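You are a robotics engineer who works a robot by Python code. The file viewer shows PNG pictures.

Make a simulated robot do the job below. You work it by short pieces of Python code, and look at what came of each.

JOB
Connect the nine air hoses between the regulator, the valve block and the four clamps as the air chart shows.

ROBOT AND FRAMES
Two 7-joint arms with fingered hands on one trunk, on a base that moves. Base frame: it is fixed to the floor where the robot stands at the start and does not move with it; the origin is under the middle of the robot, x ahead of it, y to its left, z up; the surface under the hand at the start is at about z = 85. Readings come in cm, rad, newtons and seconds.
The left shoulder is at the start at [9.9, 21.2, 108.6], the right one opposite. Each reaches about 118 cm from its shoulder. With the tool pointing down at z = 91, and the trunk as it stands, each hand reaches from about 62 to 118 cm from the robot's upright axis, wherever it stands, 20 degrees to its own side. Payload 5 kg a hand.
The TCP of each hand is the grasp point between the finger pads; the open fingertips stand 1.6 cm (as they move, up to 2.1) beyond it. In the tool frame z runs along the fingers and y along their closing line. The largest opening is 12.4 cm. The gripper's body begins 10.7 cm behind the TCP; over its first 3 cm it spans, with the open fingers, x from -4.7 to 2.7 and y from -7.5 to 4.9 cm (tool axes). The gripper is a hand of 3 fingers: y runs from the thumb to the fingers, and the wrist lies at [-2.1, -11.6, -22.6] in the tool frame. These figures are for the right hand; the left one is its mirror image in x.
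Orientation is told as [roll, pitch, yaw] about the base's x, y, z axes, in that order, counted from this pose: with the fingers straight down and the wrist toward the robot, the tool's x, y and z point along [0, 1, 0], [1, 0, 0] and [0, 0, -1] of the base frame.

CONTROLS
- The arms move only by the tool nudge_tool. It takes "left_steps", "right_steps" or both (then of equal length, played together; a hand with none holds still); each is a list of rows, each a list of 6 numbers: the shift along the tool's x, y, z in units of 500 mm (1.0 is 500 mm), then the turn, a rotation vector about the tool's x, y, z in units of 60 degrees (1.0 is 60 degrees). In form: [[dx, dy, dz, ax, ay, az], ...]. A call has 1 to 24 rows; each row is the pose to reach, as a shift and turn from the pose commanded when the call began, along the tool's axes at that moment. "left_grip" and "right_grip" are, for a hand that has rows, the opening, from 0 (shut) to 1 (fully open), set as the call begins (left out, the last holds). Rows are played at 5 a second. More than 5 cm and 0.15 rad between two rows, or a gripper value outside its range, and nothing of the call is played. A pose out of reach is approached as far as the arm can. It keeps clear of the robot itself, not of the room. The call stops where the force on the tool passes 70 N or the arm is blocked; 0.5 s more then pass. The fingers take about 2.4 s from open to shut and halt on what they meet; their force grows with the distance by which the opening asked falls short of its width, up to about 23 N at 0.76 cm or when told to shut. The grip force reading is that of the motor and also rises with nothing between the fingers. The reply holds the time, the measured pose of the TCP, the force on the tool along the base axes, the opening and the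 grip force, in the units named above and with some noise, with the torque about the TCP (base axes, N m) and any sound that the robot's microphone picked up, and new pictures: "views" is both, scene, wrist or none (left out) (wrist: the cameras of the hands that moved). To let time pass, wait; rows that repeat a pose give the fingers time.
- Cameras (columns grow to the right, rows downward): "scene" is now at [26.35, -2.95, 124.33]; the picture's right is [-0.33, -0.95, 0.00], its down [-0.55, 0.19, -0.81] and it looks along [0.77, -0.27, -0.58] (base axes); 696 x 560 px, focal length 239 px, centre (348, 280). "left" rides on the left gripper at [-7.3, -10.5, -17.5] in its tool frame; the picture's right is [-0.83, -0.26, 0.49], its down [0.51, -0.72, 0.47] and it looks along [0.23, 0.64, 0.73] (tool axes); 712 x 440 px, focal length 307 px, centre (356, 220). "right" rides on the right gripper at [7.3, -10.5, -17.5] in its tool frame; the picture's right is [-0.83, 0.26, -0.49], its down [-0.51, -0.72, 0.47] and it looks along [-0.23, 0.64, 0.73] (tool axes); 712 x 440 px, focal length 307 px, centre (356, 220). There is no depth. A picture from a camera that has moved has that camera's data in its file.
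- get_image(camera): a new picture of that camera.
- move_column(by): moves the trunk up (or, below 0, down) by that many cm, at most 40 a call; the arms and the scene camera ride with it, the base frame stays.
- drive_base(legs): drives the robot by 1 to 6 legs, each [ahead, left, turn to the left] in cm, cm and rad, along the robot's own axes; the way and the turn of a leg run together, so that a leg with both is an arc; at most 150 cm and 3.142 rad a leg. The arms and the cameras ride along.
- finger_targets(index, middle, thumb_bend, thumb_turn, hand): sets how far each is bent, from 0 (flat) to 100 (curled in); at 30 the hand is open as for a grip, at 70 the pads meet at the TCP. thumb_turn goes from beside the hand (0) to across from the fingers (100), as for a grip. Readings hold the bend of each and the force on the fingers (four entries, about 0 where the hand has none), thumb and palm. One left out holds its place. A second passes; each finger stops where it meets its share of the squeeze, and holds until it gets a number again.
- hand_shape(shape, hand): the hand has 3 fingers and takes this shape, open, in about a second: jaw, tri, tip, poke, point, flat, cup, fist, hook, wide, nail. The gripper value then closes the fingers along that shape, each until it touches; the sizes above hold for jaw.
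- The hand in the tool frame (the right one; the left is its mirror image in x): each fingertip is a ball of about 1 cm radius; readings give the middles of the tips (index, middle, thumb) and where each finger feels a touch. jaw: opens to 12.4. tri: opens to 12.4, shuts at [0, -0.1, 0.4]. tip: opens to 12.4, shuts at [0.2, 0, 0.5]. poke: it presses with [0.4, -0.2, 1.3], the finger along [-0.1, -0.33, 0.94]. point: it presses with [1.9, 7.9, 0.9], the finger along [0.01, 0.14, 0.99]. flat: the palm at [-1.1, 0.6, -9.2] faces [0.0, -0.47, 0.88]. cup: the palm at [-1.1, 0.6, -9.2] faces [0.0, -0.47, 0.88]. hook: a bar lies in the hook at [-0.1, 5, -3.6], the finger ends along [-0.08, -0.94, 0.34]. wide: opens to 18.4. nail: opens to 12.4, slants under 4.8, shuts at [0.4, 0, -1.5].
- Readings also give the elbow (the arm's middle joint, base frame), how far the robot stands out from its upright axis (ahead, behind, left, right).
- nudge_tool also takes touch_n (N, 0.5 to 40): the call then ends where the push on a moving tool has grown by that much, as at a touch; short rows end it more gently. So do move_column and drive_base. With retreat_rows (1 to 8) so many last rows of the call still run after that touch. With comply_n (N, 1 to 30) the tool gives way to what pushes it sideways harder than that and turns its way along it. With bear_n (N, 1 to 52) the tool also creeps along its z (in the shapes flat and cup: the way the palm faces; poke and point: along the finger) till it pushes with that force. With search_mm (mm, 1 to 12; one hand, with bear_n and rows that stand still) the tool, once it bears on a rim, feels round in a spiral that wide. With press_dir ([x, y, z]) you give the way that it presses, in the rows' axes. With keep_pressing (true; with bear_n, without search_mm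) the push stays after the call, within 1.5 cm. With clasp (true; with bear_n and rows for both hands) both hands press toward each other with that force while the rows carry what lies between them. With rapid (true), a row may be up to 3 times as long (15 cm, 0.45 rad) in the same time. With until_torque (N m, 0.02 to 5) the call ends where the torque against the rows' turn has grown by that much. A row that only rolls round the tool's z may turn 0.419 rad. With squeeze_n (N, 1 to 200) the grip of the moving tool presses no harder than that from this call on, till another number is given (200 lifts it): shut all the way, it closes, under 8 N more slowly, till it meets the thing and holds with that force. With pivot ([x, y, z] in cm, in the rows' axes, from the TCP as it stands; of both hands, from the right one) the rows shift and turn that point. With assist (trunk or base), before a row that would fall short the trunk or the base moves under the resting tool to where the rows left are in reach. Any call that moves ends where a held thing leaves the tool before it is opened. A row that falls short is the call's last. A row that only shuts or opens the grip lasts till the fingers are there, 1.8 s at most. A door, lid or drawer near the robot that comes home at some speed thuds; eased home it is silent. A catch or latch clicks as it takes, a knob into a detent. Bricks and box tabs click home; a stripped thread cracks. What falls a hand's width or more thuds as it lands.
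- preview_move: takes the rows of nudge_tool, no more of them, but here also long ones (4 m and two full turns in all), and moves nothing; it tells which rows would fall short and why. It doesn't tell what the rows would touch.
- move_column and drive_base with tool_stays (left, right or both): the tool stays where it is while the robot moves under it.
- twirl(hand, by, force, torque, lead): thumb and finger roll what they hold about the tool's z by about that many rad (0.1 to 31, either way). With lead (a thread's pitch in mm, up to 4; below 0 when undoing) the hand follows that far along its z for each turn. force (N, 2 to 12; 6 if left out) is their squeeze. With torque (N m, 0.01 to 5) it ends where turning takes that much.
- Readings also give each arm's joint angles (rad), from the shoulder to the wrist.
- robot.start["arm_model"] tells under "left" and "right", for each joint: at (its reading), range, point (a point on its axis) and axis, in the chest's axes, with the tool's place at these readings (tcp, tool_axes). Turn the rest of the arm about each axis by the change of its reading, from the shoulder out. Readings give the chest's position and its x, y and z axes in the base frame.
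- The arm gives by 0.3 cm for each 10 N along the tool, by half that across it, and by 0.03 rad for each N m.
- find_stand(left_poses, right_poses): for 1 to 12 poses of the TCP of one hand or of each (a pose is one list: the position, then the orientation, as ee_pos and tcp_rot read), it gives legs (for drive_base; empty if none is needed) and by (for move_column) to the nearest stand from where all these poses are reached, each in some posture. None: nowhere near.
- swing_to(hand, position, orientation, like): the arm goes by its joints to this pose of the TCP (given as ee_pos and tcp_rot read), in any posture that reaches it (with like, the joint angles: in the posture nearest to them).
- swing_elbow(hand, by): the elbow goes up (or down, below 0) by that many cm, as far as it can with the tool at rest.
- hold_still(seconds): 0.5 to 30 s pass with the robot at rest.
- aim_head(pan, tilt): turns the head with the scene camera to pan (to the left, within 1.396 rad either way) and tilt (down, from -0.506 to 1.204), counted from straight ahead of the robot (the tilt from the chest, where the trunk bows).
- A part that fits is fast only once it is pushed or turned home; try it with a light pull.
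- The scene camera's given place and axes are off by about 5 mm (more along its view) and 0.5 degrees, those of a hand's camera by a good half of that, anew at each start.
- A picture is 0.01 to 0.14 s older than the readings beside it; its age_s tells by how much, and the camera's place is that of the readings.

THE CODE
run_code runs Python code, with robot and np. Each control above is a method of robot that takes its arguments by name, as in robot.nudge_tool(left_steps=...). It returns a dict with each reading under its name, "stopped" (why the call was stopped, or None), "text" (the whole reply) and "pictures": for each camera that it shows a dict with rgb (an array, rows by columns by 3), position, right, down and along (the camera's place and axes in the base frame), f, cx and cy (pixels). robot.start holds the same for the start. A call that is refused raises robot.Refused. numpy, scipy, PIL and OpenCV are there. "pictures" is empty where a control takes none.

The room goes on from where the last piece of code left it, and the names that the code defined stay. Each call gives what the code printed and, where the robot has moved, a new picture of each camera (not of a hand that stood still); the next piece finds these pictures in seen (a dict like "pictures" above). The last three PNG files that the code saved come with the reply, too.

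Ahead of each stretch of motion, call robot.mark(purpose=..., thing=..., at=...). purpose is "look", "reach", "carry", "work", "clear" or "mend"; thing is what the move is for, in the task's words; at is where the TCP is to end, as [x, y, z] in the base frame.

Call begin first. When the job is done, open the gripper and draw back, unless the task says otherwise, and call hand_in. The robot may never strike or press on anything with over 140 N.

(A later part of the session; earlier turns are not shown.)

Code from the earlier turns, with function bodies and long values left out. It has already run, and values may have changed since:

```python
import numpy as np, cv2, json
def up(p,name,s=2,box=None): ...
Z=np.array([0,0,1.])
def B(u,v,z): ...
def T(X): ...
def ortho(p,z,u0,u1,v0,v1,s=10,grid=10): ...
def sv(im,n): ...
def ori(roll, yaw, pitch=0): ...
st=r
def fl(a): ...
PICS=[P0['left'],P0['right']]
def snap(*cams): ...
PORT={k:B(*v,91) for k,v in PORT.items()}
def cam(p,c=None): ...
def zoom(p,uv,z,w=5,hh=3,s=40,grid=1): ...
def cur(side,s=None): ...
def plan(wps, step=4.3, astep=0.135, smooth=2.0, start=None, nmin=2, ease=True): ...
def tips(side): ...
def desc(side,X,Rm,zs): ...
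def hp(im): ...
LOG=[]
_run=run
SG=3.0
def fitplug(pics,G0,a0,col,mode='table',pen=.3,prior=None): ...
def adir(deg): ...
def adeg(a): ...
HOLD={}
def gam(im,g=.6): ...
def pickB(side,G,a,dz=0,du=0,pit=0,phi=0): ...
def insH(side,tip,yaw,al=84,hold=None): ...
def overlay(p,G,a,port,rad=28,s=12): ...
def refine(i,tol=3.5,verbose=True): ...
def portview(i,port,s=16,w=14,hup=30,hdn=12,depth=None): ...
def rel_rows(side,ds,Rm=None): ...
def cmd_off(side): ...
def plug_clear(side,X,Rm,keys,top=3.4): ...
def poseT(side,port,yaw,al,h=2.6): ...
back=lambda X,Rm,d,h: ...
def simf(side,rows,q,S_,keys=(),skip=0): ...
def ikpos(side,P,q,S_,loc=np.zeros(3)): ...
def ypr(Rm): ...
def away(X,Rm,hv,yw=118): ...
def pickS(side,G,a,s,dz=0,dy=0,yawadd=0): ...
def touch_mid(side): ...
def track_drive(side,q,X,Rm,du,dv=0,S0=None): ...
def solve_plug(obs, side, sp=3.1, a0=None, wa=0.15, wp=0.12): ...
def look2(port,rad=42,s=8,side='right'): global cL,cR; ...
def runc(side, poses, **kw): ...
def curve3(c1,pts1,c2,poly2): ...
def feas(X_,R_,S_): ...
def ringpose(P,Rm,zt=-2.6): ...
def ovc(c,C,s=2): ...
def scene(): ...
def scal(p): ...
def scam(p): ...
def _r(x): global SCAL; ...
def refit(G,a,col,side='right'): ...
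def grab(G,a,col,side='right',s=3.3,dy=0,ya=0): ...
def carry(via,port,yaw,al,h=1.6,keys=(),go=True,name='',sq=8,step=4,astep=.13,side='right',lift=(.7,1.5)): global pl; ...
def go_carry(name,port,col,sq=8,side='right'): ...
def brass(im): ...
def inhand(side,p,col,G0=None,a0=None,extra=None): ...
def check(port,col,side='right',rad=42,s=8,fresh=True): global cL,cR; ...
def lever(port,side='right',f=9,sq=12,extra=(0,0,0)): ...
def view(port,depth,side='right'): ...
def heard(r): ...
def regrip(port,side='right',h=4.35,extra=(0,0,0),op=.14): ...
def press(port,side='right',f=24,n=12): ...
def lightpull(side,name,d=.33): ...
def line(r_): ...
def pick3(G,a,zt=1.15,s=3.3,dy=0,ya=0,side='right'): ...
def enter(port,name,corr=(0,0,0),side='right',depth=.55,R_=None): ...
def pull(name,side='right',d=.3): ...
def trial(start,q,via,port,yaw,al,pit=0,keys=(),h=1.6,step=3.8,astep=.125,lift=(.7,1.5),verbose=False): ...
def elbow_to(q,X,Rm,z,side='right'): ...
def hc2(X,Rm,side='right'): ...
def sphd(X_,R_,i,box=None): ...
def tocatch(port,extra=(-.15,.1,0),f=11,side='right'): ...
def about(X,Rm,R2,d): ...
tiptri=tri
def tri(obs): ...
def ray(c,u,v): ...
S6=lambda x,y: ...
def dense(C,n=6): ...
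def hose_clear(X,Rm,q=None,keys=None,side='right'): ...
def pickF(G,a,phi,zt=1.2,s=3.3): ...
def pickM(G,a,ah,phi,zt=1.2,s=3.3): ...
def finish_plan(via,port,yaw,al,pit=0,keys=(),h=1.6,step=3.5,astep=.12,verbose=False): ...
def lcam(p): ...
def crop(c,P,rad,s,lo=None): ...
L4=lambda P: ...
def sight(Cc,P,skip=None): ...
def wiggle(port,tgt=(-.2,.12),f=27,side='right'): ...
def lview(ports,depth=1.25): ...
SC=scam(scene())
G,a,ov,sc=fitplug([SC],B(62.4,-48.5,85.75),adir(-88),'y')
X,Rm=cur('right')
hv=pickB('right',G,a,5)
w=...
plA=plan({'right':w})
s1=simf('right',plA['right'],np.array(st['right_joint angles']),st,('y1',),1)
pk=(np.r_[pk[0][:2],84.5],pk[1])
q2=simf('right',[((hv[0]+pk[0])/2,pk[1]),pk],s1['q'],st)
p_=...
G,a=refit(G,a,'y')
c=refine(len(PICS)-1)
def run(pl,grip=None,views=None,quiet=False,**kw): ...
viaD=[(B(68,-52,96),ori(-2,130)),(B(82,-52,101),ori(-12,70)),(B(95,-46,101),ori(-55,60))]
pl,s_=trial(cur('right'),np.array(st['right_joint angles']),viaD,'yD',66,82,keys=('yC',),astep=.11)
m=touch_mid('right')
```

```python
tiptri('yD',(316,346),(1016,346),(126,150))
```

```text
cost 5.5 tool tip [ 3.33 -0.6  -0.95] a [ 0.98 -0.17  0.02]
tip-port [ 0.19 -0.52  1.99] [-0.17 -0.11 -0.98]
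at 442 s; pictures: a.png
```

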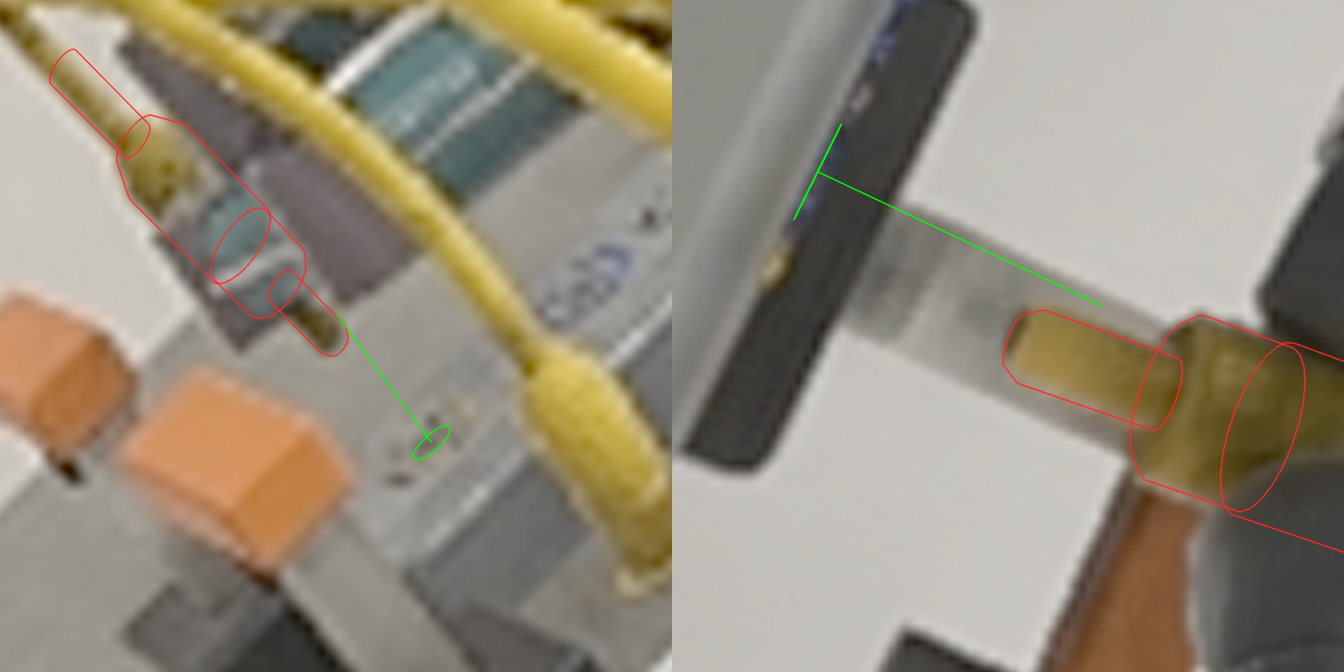

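```python
def lcheck(port,rad=20,s=16):
    snap('left');c=refine(len(PICS)-1,verbose=False);X,Rm=cur('right');g,aa=HOLD['right']
    sv(np.hstack([overlay(c,X+Rm@g,Rm@aa,PORT[port],rad,s),crop(c,X+Rm@(g+aa*SG),rad,s)]),'a.png');return c
d=enter('yD','yellow hose plug into clamp D',corr=(.1,-.04,0),depth=.65);print(line(st))
if d[2]<-.25: tocatch('yD',extra=(-.15,.05,0));view('yD',.85)
else: c=lcheck('yD')
```

```text
STOPPED: stopped in row 7 (right hand): the force on the tool changed by as much as was asked; the commanded pose now lies on the row's line, as far along as the tool got
  > ['right_touch: [[0.39, 0.42, -1.08], -, [0.41, -0.79, -1.28]]']
r t=444.0 tcp [101.45 -40.97  93.91] F [-2.   0.1  1.1] gap 0.59 grip 11.1 q [ 0.4   1.01 -0.68  1.88 -0.85 -0.4   0.33] clr [30.5 36.5 20.1]
  tip-port [-0.37  0.06 -0.32]
F [-2.    0.14  1.1 ] acts at [ 96.23 -40.5   94.3 ]
lever by [-0.2  -0.32  0.  ]
  > ['right_mean force: [0.31, 3.1, 6.21]', 'right_touch: [[0.48, 0.62, -1.17], -, [0.32, -0.7, -1.2]]']
r t=445.5 tcp [101.46 -41.2   93.53] F [0.1 2.6 8.6] gap 0.51 grip 18.3 q [ 0.38  1.   -0.67  1.88 -0.89 -0.39  0.35] clr [30.5 36.5 20.5]
right tips [ 0.62  1.2  -1.45] [ 0.11 -1.51 -1.69] world [100.56 -39.48  93.12] [ 99.3  -41.89  93.64] ff [18.3, 0.0, 0.0, 0.0, 15.2, 0.1]
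pinch-port [0.01 0.28 2.24] F [0.14 2.61 8.6 ] acts at [100.69 -40.23  94.3 ] []
pic 183 left
pic 184 right
model tip-port [ 0.    0.   -0.85] [-0.  0. -1.]
at 445 s; pictures: scene, right, a.png
```

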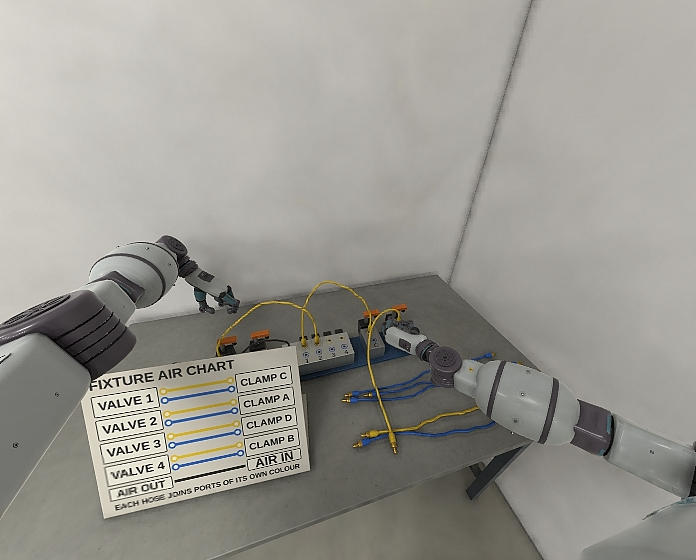

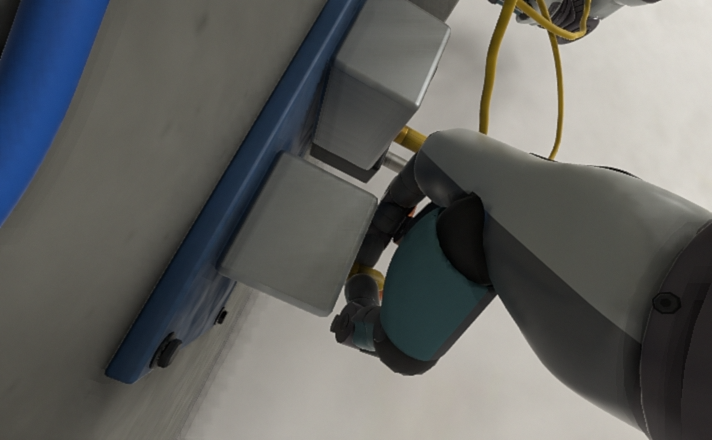

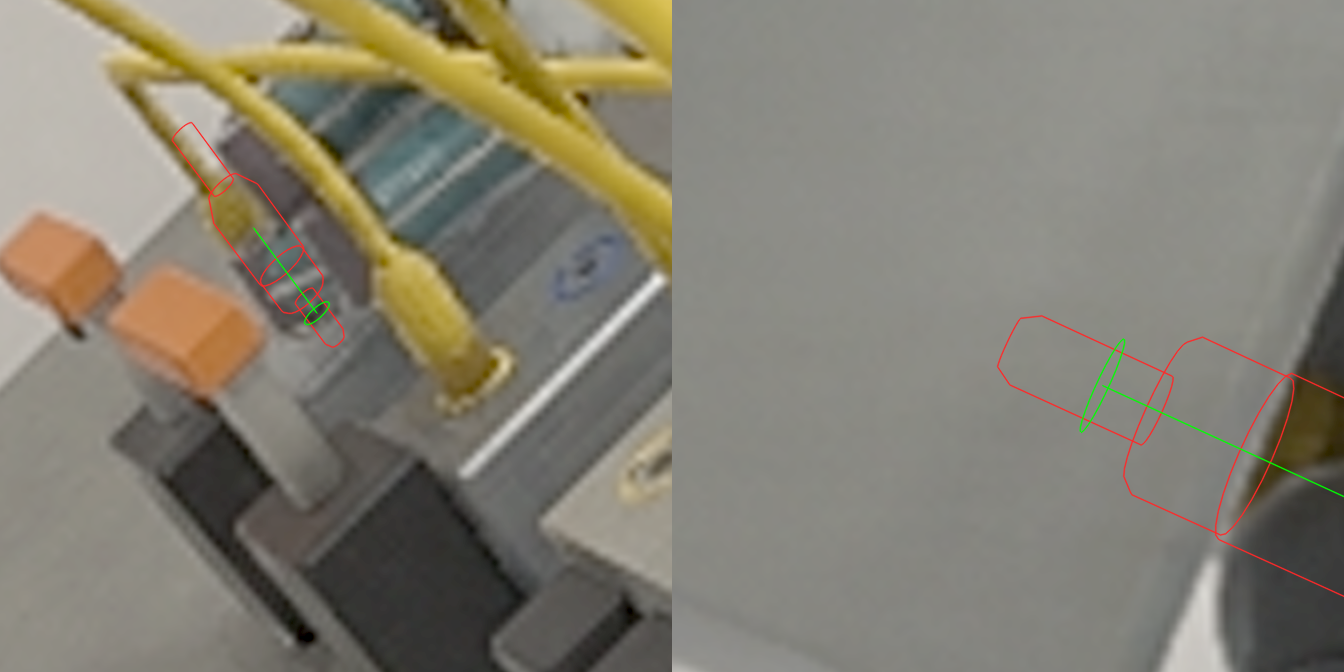

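```python
def seat(port,name,extra=(-.2,-.2,0),op=.13):
    regrip(port,extra=extra,op=op);ok=press(port,n=9);print(ok,line(st))
    if not ok: ok=wiggle(port);print(ok)
    if ok: pull(name)
    return ok
ok=seat('yD','yellow hose plug in clamp D');view('yD',1.25)
SC=scam(scene());sv(gam(ortho(SC,85.8,58,98,-60,-5,22,5)),'b.png')
```

```text
r t=446.9 tcp [101.58 -41.4   95.59] F [ 0.1 -0.  -1. ] gap 1.6 grip 0.2 q [ 0.41  1.04 -0.68  1.91 -0.81 -0.41  0.31] clr [30.6 37.1 19.2]
  > ['right_mean force: [1.94, 2.68, 23.06]', 'right_touch: [[0.83, 0.88, -1.38], -, [0.38, -0.31, -1.6]]']
r t=450.5 tcp [101.56 -41.36  95.  ] F [ 2.2  2.6 22.7] gap 0.36 grip 20.0 q [ 0.4   1.02 -0.67  1.89 -0.83 -0.39  0.33] clr [30.6 36.8 19.9]
right tips [ 0.53  1.51 -1.47] [-0.11 -0.95 -1.69] world [100.78 -39.35  94.69] [ 99.66 -41.55  95.33] ff [20.6, 0.0, 0.0, 0.0, 14.4, 0.1]
pinch-port [-0.05  0.55  3.55]
False F [ 2.17  2.57 22.7 ] acts at [100.18 -40.25  94.3 ]
shift [-0.15 -0.43  0.  ]
  > ['right_mean force: [3.07, 5.02, 22.21]', 'right_touch: [[0.84, 1.09, -1.39], -, [0.37, -0.29, -1.65]]', 'heard: snap']
r t=452.0 tcp [101.37 -41.87  94.51] F [ 5.1  5.4 27.8] gap 0.35 grip 20.3 q [ 0.38  1.01 -0.64  1.88 -0.87 -0.38  0.35] clr [31.  37.1 20.2]
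pinch-port [-0.22  0.16  3.06] F [ 5.09  5.42 27.8 ] acts at [100.46 -40.3   94.3 ]
True
  > ['right_touch: [[1.17, 0.8, -1.5], -, [0.81, -0.18, -1.6]]']
r t=454.0 tcp [101.58 -41.82  94.97] F [ 1.5  1.3 -0.1] gap 0.27 grip 20.3 q [ 0.39  1.03 -0.66  1.9  -0.83 -0.39  0.32] clr [31.  37.3 19.5]
pull [] None
pic 185 left
pic 186 right
model tip-port [ 0.    0.   -1.25] [ 0. -0. -1.]
at 454 s; pictures: scene, right, a.png, b.png
```

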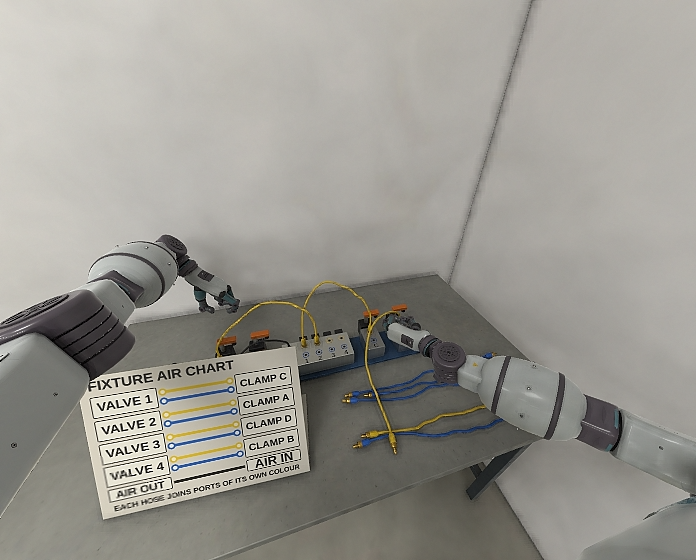

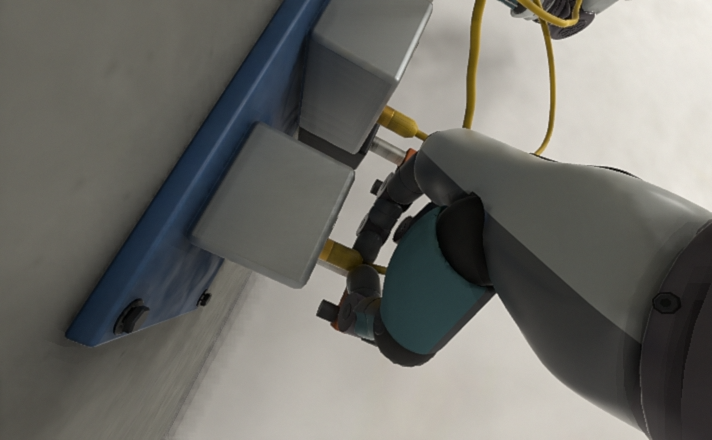

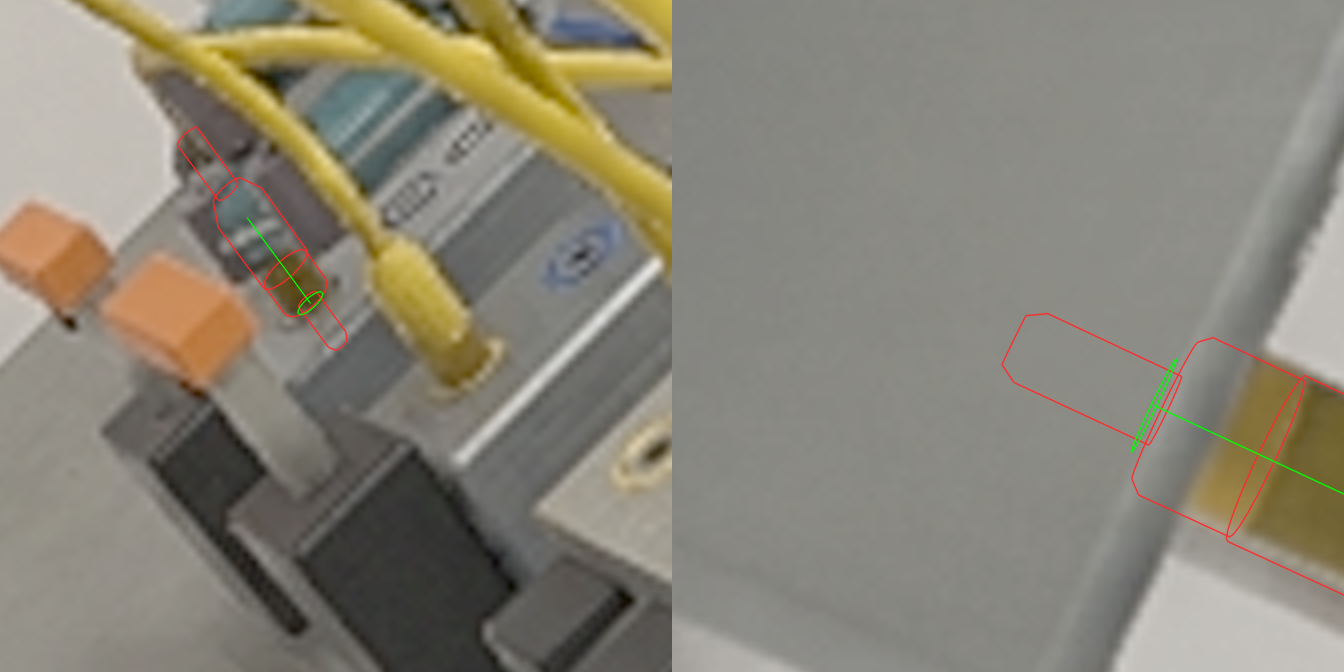

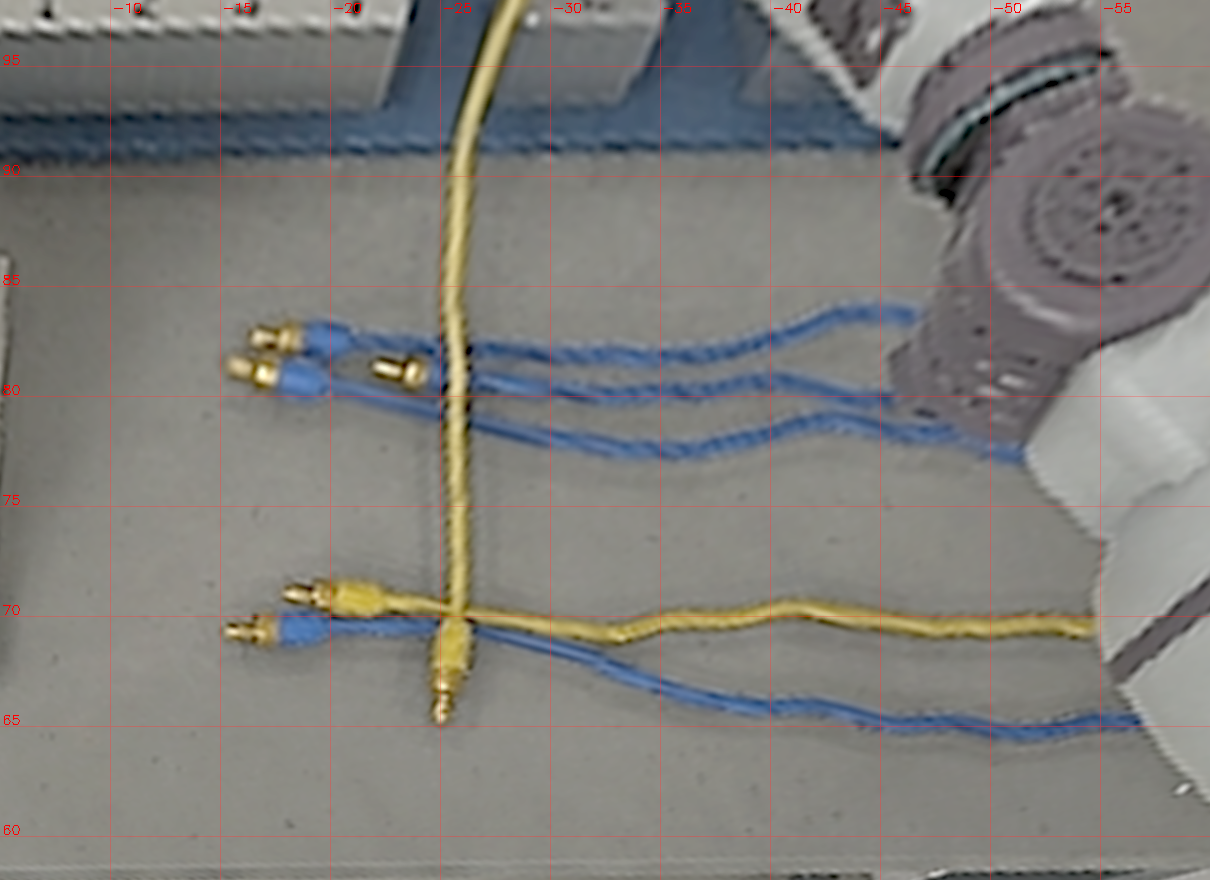

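```python
G,a,ov,sc=fitplug([SC],B(68.2,-25.3,85.9),adir(175),'y');print(T(G),adeg(a),sc)
X,Rm=cur('right');hv=pickB('right',G,a,5)
w=[back(X,Rm,1.9,.2),(B(96,-43.5,96.2),ori(-80,64)),(B(90,-45,98.5),ori(-62,62)),(B(79,-36,100),ori(-22,72)),(hv[0]+B(1,-1,3),hv[1]),hv]
pl=plan({'right':w},astep=.12);print(simf('right',pl['right'],np.array(st['right_joint angles']),st,('yC','yD'),2))
robot.mark(purpose='clear',thing='yellow hose plug in clamp D',at=fl(w[2][0]))
k=int(np.argmin([np.linalg.norm(x[0]-w[2][0]) for x in pl['right']]))+1
run({'right':[(X,Rm)]*2+pl['right'][:k]},grip={'right':.16})
SC=scam(scene());up({'rgb':gam(SC['rgb'])},'a.png',5,(290,270,520,470))
```

```text
[ 68.09 -25.46  85.9 ] 173.4529785684057 2.021904468536377
{'q': array([ 0.64,  1.24, -0.93,  2.27,  1.42, -0.88, -0.67]), 'mg': np.float64(0.2), 'cl': array([14.7, 34.1, 11.8]), 'dq': np.float64(0.28), 'bad': 0, 'hb': 4.5, 'pc': np.float64(4.4), 'n': 17, 'elb': array([ 42., -71., 121.])}
r t=457.1 tcp [ 90.3  -44.63  98.27] F [ 0.5  0.6 -0.3] gap 2.01 grip 0.0 q [ 0.33  1.39 -0.68  2.2  -0.34 -0.53  0.32] clr [30.6 42.5 12.9]
at 457 s; pictures: scene, right, a.png
```

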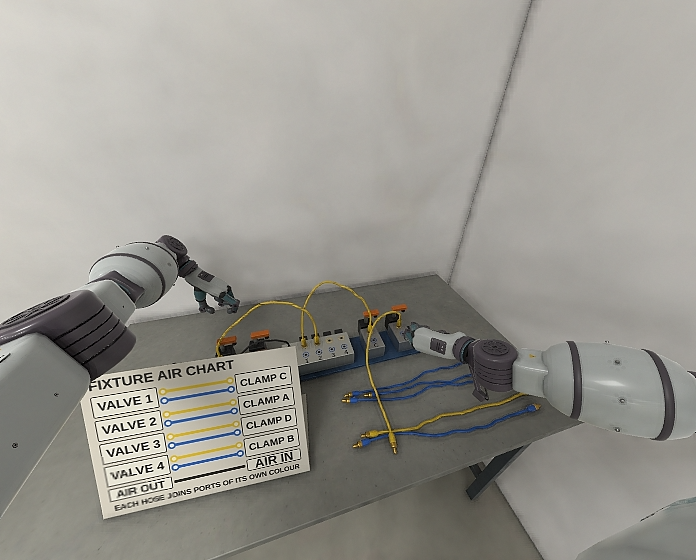

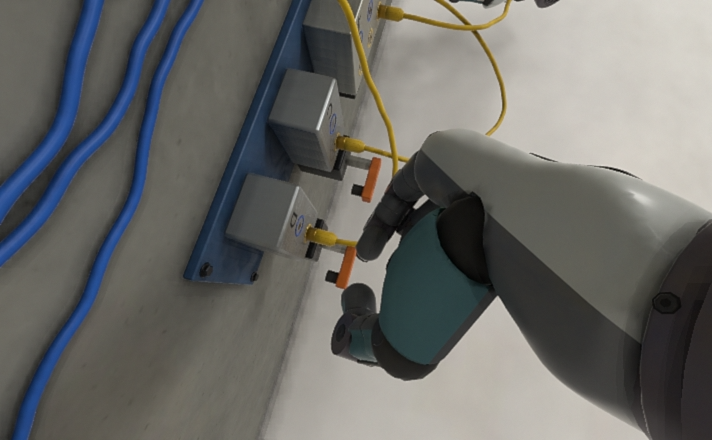

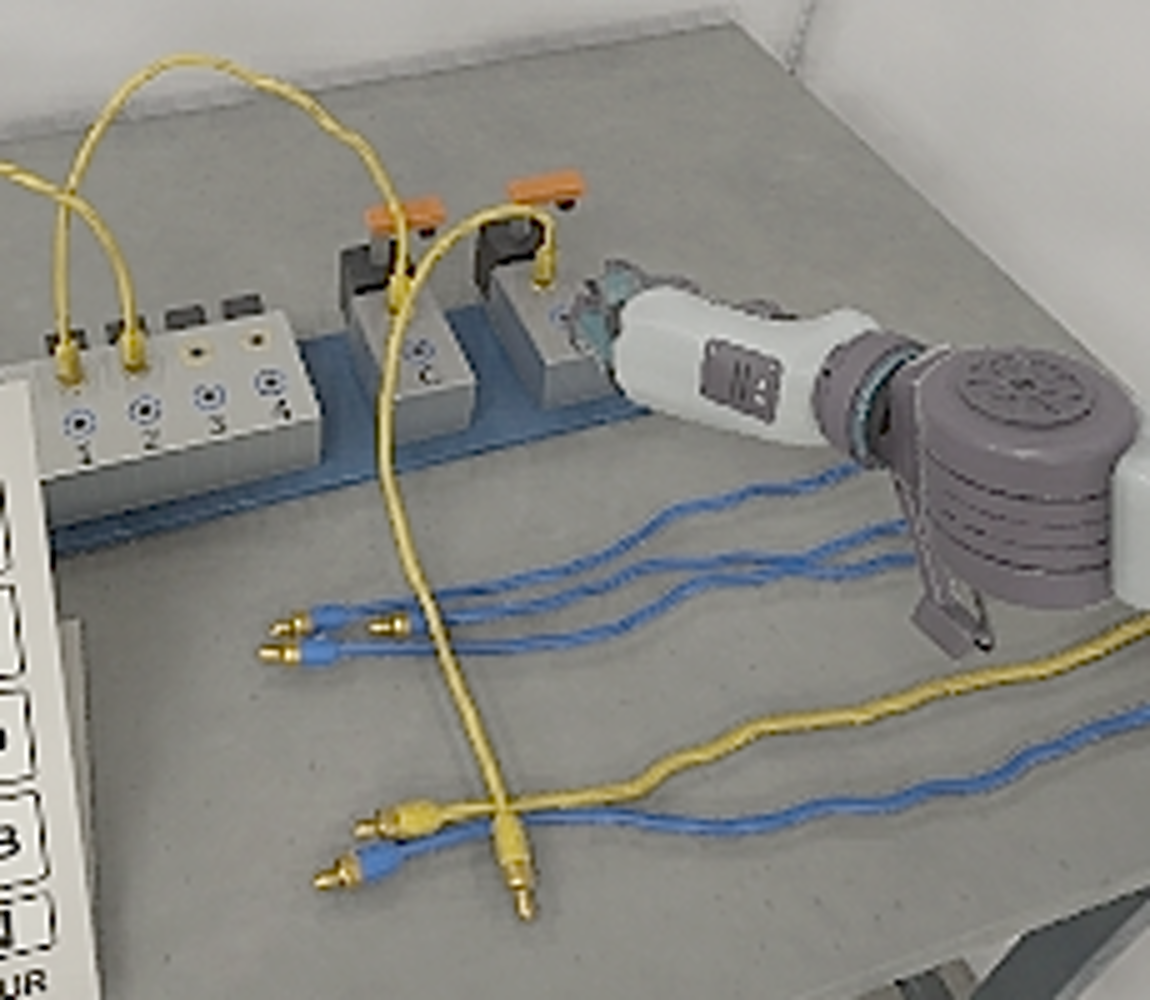

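```python
robot.mark(purpose='reach',thing='yellow hose from clamp D, free plug',at=fl(hv[0]))
r=run({'right':pl['right'][k:]},grip={'right':.19})
snap('right');cR=cam(PICS[-1]);G2,a2,ov,sc=fitplug([SC,cR],G,a,'y',mode='free');print(T(G2),T(a2),adeg(a2),sc,T(G2+a2*SG))
t=T(G2);sv(np.hstack([gam(zoom(cR,(t[0],t[1]),85.9,7,5,33,1)),ov]),'a.png')
```

```text
r t=460.6 tcp [ 69.41 -25.19  89.74] F [-0.1 -0.9 -0.2] gap 2.24 grip 0.1 q [ 0.66  1.24 -0.95  2.26  1.43 -0.88 -0.66] clr [14.5 33.9 15.2]
pic 187 right
[ 68.11 -25.5   86.1 ] [-0.98  0.09 -0.16] 174.62642434375718 4.090396881103516 [ 65.16 -25.23  85.61]
at 461 s; pictures: scene, right, a.png
```

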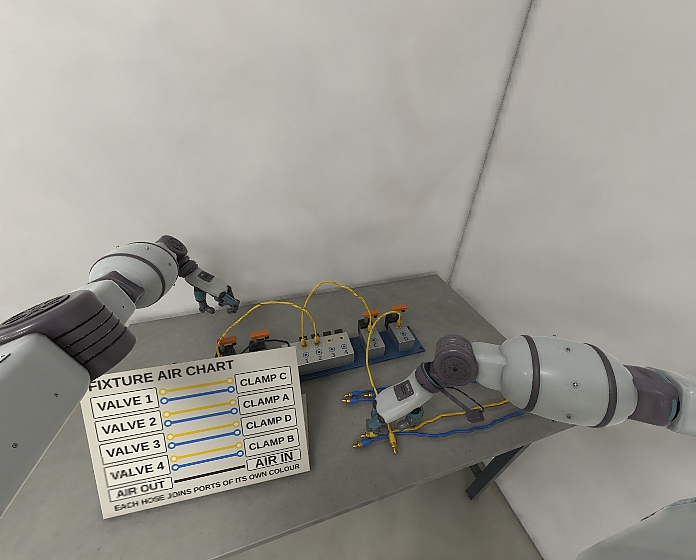

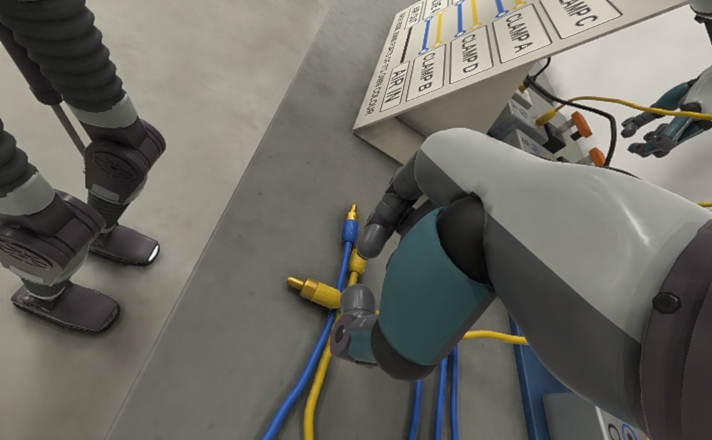

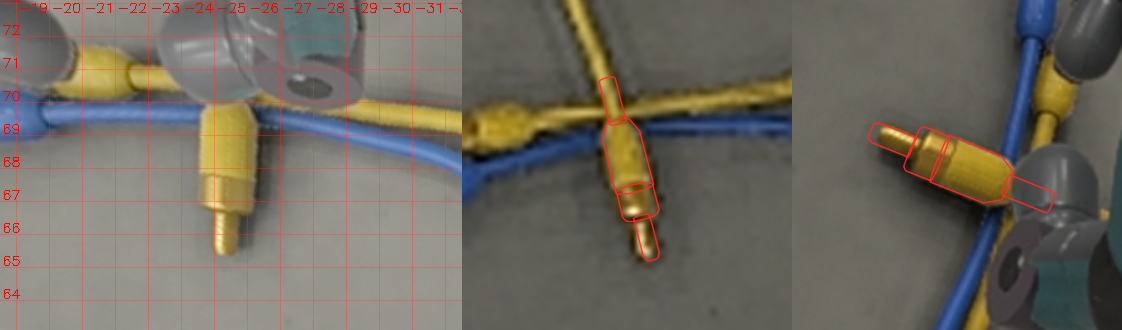

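```python
a=B(-.98,.09,-.18);a/=np.linalg.norm(a);G=B(68.33,-25.45,86.03);pk=pick3(G,a,1.12,s=3.15)
r=run({'right':desc('right',pk[0],pk[1],[88,86.6,85.6,pk[0][2]+.15,pk[0][2],pk[0][2]])},touch_n=3)
r=run({'right':[cur('right')]*5},grip={'right':0},squeeze_n=6);tips('right')
robot.mark(purpose='carry',thing='yellow hose plug to valve 3',at=fl(insH('right',PORT['y3']+Z*1.6,116,80)[0]))
r=run(rel_rows('right',[Z*.6,Z*1.4,Z*2.4]),grip={'right':0},squeeze_n=11);tips('right')
snap('right');g,aa,ov=inhand('right',PICS[-1],'y');HOLD['right']=(g,aa)
via=[(B(70,-25.5,91),ori(-3,86)),(B(78,-25,99),ori(-15,96)),(B(89,-22,103),ori(-35,112)),(B(99,-17,101),ori(-65,119))]
for yw,al,pit in((114,80,0),(112,80,2),(116,78,2)): pl=finish_plan(via,'y3',yw,al,pit,keys=('y2','yC','yD'))
```

```text
r t=463.1 tcp [ 68.73 -25.24  84.92] F [-0.2  0.1 -0.5] gap 2.24 grip 0.1 q [ 0.62  1.2  -0.98  2.2   1.4  -0.85 -0.75] clr [14.3 33.3 16. ]
  > ['right_mean force: [0.12, -0.03, 0.16]', 'right_touch: [[0.38, 0.58, -1.33], -, [0.43, -0.76, -1.43]]']
r t=465.1 tcp [ 68.73 -25.25  84.91] F [-0.8 -0.2  0. ] gap 0.89 grip 6.9 q [ 0.62  1.2  -0.98  2.2   1.4  -0.85 -0.75] clr [14.3 33.3 16. ]
right tips [ 0.62  1.25 -1.48] [ 0.31 -1.63 -1.69] world [ 68.22 -23.95  86.39] [ 68.28 -26.85  86.6 ] ff [4.5, 0.0, 0.1, 0.0, 4.2, 0.0]
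  > ['right_touch: [[0.36, 0.5, -1.15], -, [0.38, -0.8, -1.34]]']
r t=466.1 tcp [ 68.78 -25.35  87.18] F [ 0.4 -0.5 -0.2] gap 0.81 grip 11.4 q [ 0.64  1.22 -0.96  2.23  1.42 -0.87 -0.73] clr [14.4 33.5 15.6]
right tips [ 0.62  1.25 -1.48] [ 0.31 -1.63 -1.69] world [ 68.27 -24.05  88.66] [ 68.34 -26.95  88.87] ff [8.1, 0.0, 0.0, 0.0, 7.7, 0.0]
pic 188 right
inhand G [ 0.79 -0.27 -1.21] a [ 0.99 -0.13  0.1 ] tip [ 3.75 -0.67 -0.93] touch [ 0.37 -0.15 -1.25] cost 0.91
{'q': array([ 0.53,  0.69, -0.57,  1.77,  1.9 , -0.56, -2.63]), 'mg': np.float64(0.24), 'cl': array([11.7, 27.5, 15.2]), 'dq': np.float64(0.18), 'bad': 0, 'hb': 2.9, 'pc': np.float64(1.1), 'n': 18, 'elb': array([ 47., -55., 101.])} hose (1.5, 0) | seated (1.5, 1, 0) pc 0.7 cl [14.8 27.5 31.5] [ 0.49  0.66 -0.53  1.73  1.92 -0.59 -2.7 ] tilt 9
{'q': array([ 0.54,  0.71, -0.6 ,  1.8 ,  1.83, -0.49, -2.57]), 'mg': np.float64(0.24), 'cl': array([11.7, 26.7, 15.2]), 'dq': np.float64(0.17), 'bad': 0, 'hb': 3.6, 'pc': np.float64(0.9), 'n': 18, 'elb': array([ 47., -56., 102.])} hose (1.3, 0) | seated (1.4, 1, 0) pc 0.5 cl [14.4 26.8 30.7] [ 0.5   0.68 -0.57  1.76  1.87 -0.52 -2.66] tilt 11
{'q': array([ 0.57,  0.71, -0.61,  1.77,  1.87, -0.59, -2.59]), 'mg': np.float64(0.24), 'cl': array([11.7, 27.6, 15.2]), 'dq': np.float64(0.19), 'bad': 0, 'hb': 2.7, 'pc': np.float64(1.0), 'n': 17, 'elb': array([ 48., -56., 102.])} hose (1.3, 0) | seated (1.4, 1, 0) pc 0.5 cl [14.8 27.7 30.5] [ 0.54  0.69 -0.58  1.73  1.9  -0.61 -2.66] tilt 12
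at 466 s; pictures: scene, right
```

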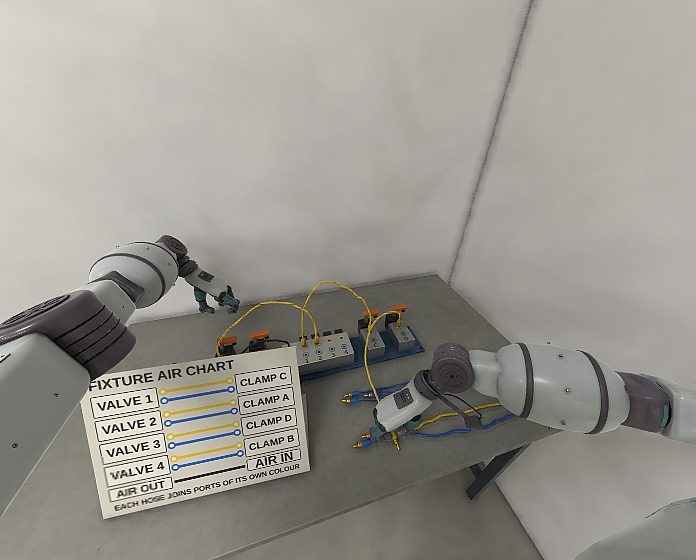

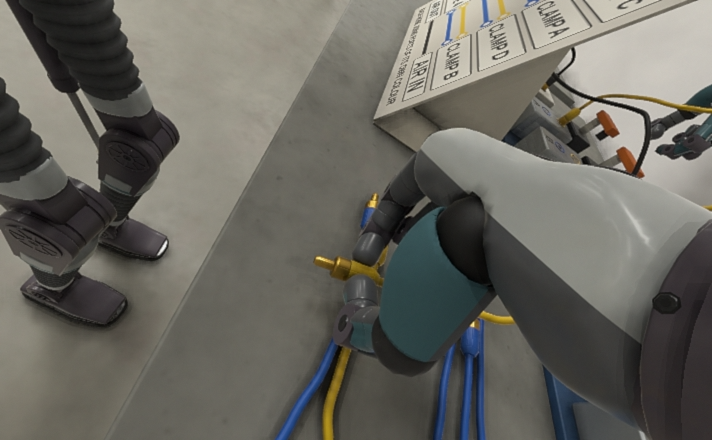

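```python
pl=finish_plan(via,'y3',114,80,-3,keys=('y2','yC','yD'))
r=run(pl);tips('right');check('y3','y')
```

```text
{'q': array([ 0.51,  0.67, -0.53,  1.76,  1.95, -0.58, -2.65]), 'mg': np.float64(0.24), 'cl': array([11.7, 27.9, 15.2]), 'dq': np.float64(0.18), 'bad': 0, 'hb': 2.9, 'pc': np.float64(1.3), 'n': 18, 'elb': array([ 47., -54., 100.])} hose (1.6, 0) | seated (1.3, 11, 0) pc 0.8 cl [15.  28.  32.3] [ 0.47  0.63 -0.5   1.71  1.96 -0.62 -2.71] tilt 6
  > ['right_touch: [[0.37, 0.36, -1.33], -, [0.41, -0.74, -1.31]]']
r t=470.2 tcp [101.09 -14.58  96.27] F [ 0.3  0.  -0.7] gap 0.8 grip 10.9 q [ 0.5   0.67 -0.53  1.76  1.94 -0.57 -2.64] clr [14.1 27.9 31.1]
right tips [ 0.62  1.17 -1.47] [ 0.31 -1.63 -1.69] world [ 99.19 -14.12  95.97] [100.17 -16.76  96.17] ff [8.1, 0.1, 0.1, 0.1, 7.6, 0.0]
pic 189 left
pic 190 right
inhand G [ 0.64 -0.28 -1.14] a [ 0.99 -0.14  0.07] tip [ 3.6  -0.69 -0.95] touch [ 0.39 -0.19 -1.32] cost 2.87
own tip-port [-0.1 -0.2  1.8] [-0.06 -0.12 -0.99]
at 470 s; pictures: scene, right, a.png, b.png
```

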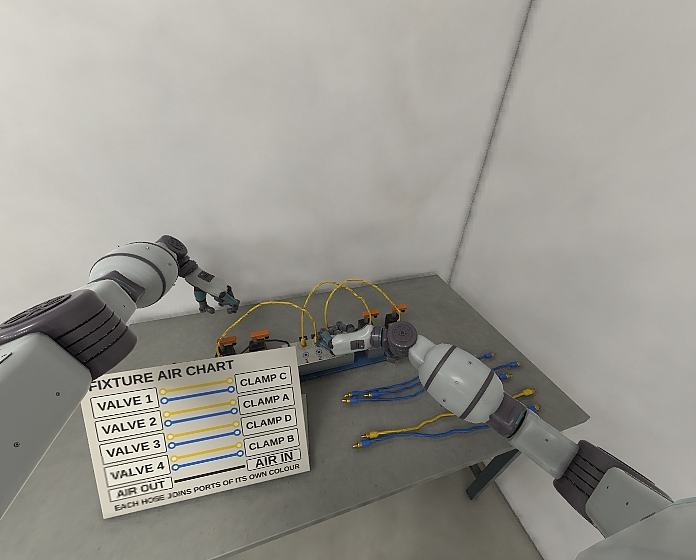

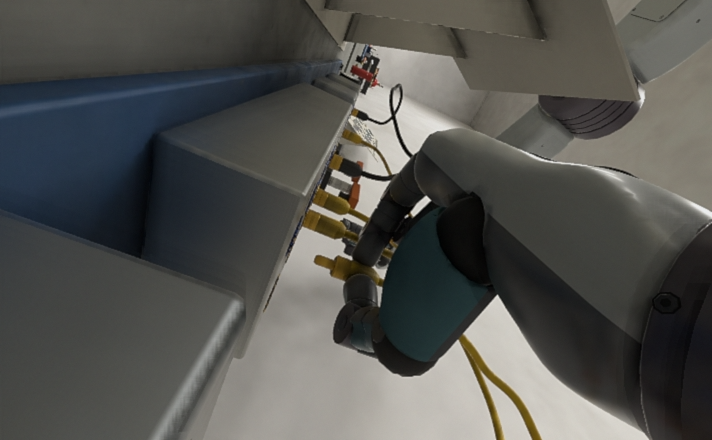

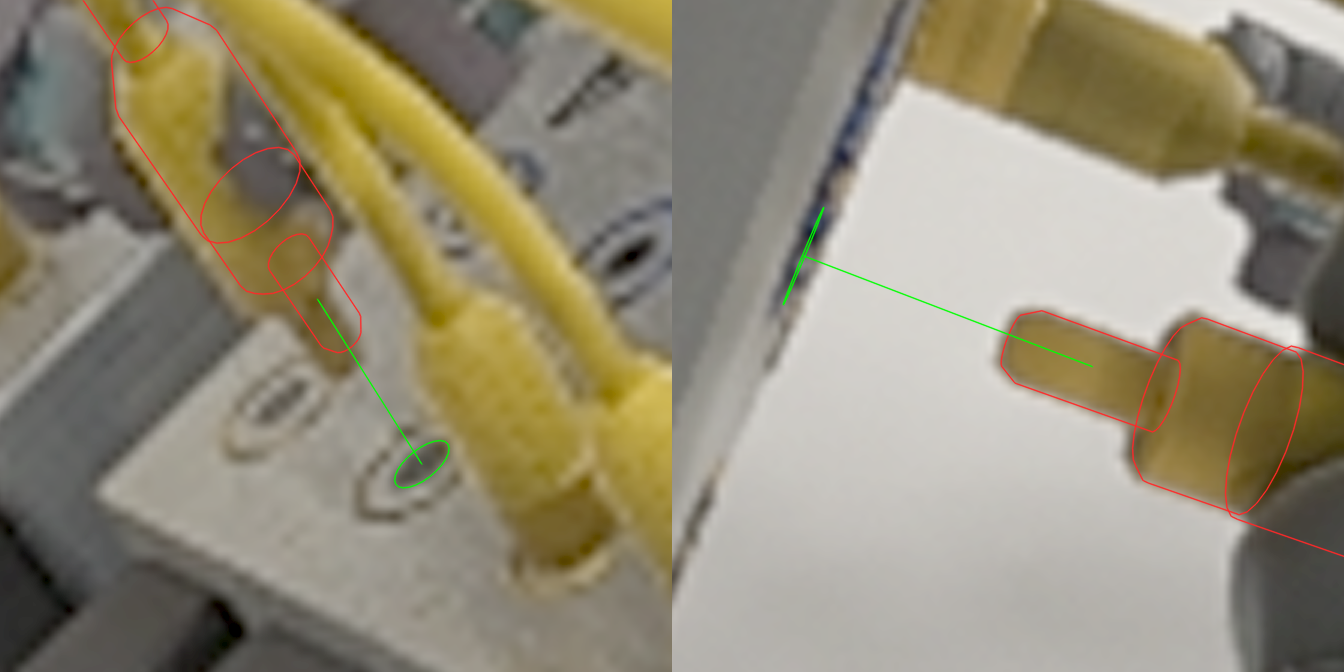

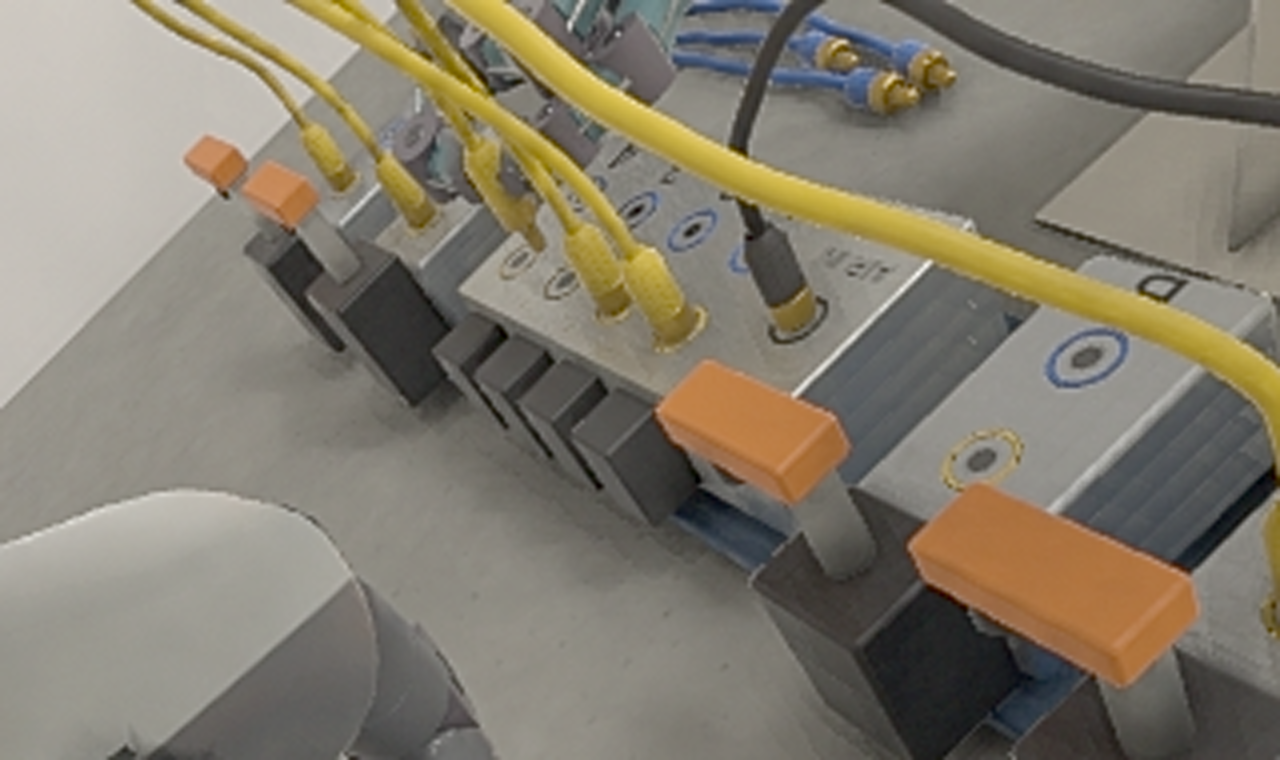

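```python
tiptri('y3',(343,365),(1008,345),(142,58))
X,Rm=cur('right');g,aa=HOLD['right']
```

```text
cost 5.3 tool tip [ 3.56 -0.56 -0.64] a [ 0.99 -0.15  0.08]
tip-port [0.13 0.05 1.8 ] [-0.05 -0.12 -0.99]
at 470 s; pictures: a.png
```

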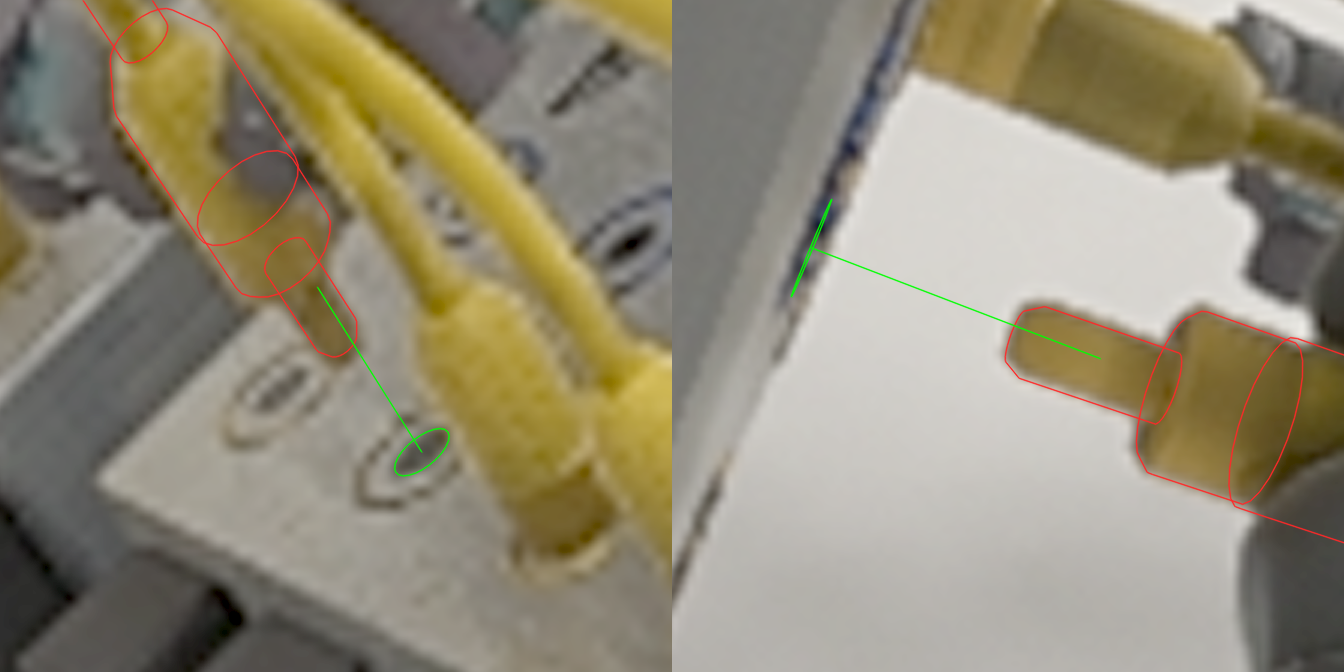

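```python
d=enter('y3','yellow hose plug into valve 3',corr=(.08,.03,0),depth=.7);print(line(st))
if d[2]<-.25: tocatch('y3',extra=(-.2,0,0));c=lview(['y3','y2'],.85)
else: c=lcheck('y3')
```

```text
STOPPED: stopped in row 7 (right hand): the force on the tool changed by as much as was asked; the commanded pose now lies on the row's line, as far along as the tool got
  > ['right_touch: [[0.28, 0.53, -1.06], -, [0.26, -0.75, -1.28]]']
r t=472.4 tcp [100.89 -14.82  94.04] F [-0.1 -0.3 -1.8] gap 0.74 grip 11.5 q [ 0.48  0.65 -0.52  1.73  1.97 -0.59 -2.71] clr [15.2 28.4 31.7]
  tip-port [-0.08 -0.19 -0.43]
F [-0.15 -0.28 -1.8 ] acts at [100.49 -13.56  94.3 ]
lever by [-0.03 -0.2   0.  ]
  > ['right_mean force: [-0.15, 0.73, 9.16]', 'right_touch: [[0.3, 0.7, -1.02], -, [0.28, -0.81, -1.25]]']
r t=474.0 tcp [100.88 -14.98  93.46] F [-0.2  1.4  9. ] gap 0.66 grip 17.8 q [ 0.47  0.64 -0.51  1.72  1.98 -0.6  -2.72] clr [15.3 28.4 32.2]
right tips [ 0.61  1.15 -1.41] [ 0.07 -1.51 -1.76] world [ 99.04 -14.51  93.16] [ 99.89 -17.07  93.61] ff [17.4, 0.0, 0.1, 0.0, 16.6, 0.1]
pinch-port [-0.14 -0.02  2.31] F [-0.16  1.45  9.  ] acts at [ 99.72 -15.2   94.3 ] []
pic 191 left
at 474 s; pictures: scene, right, a.png
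```

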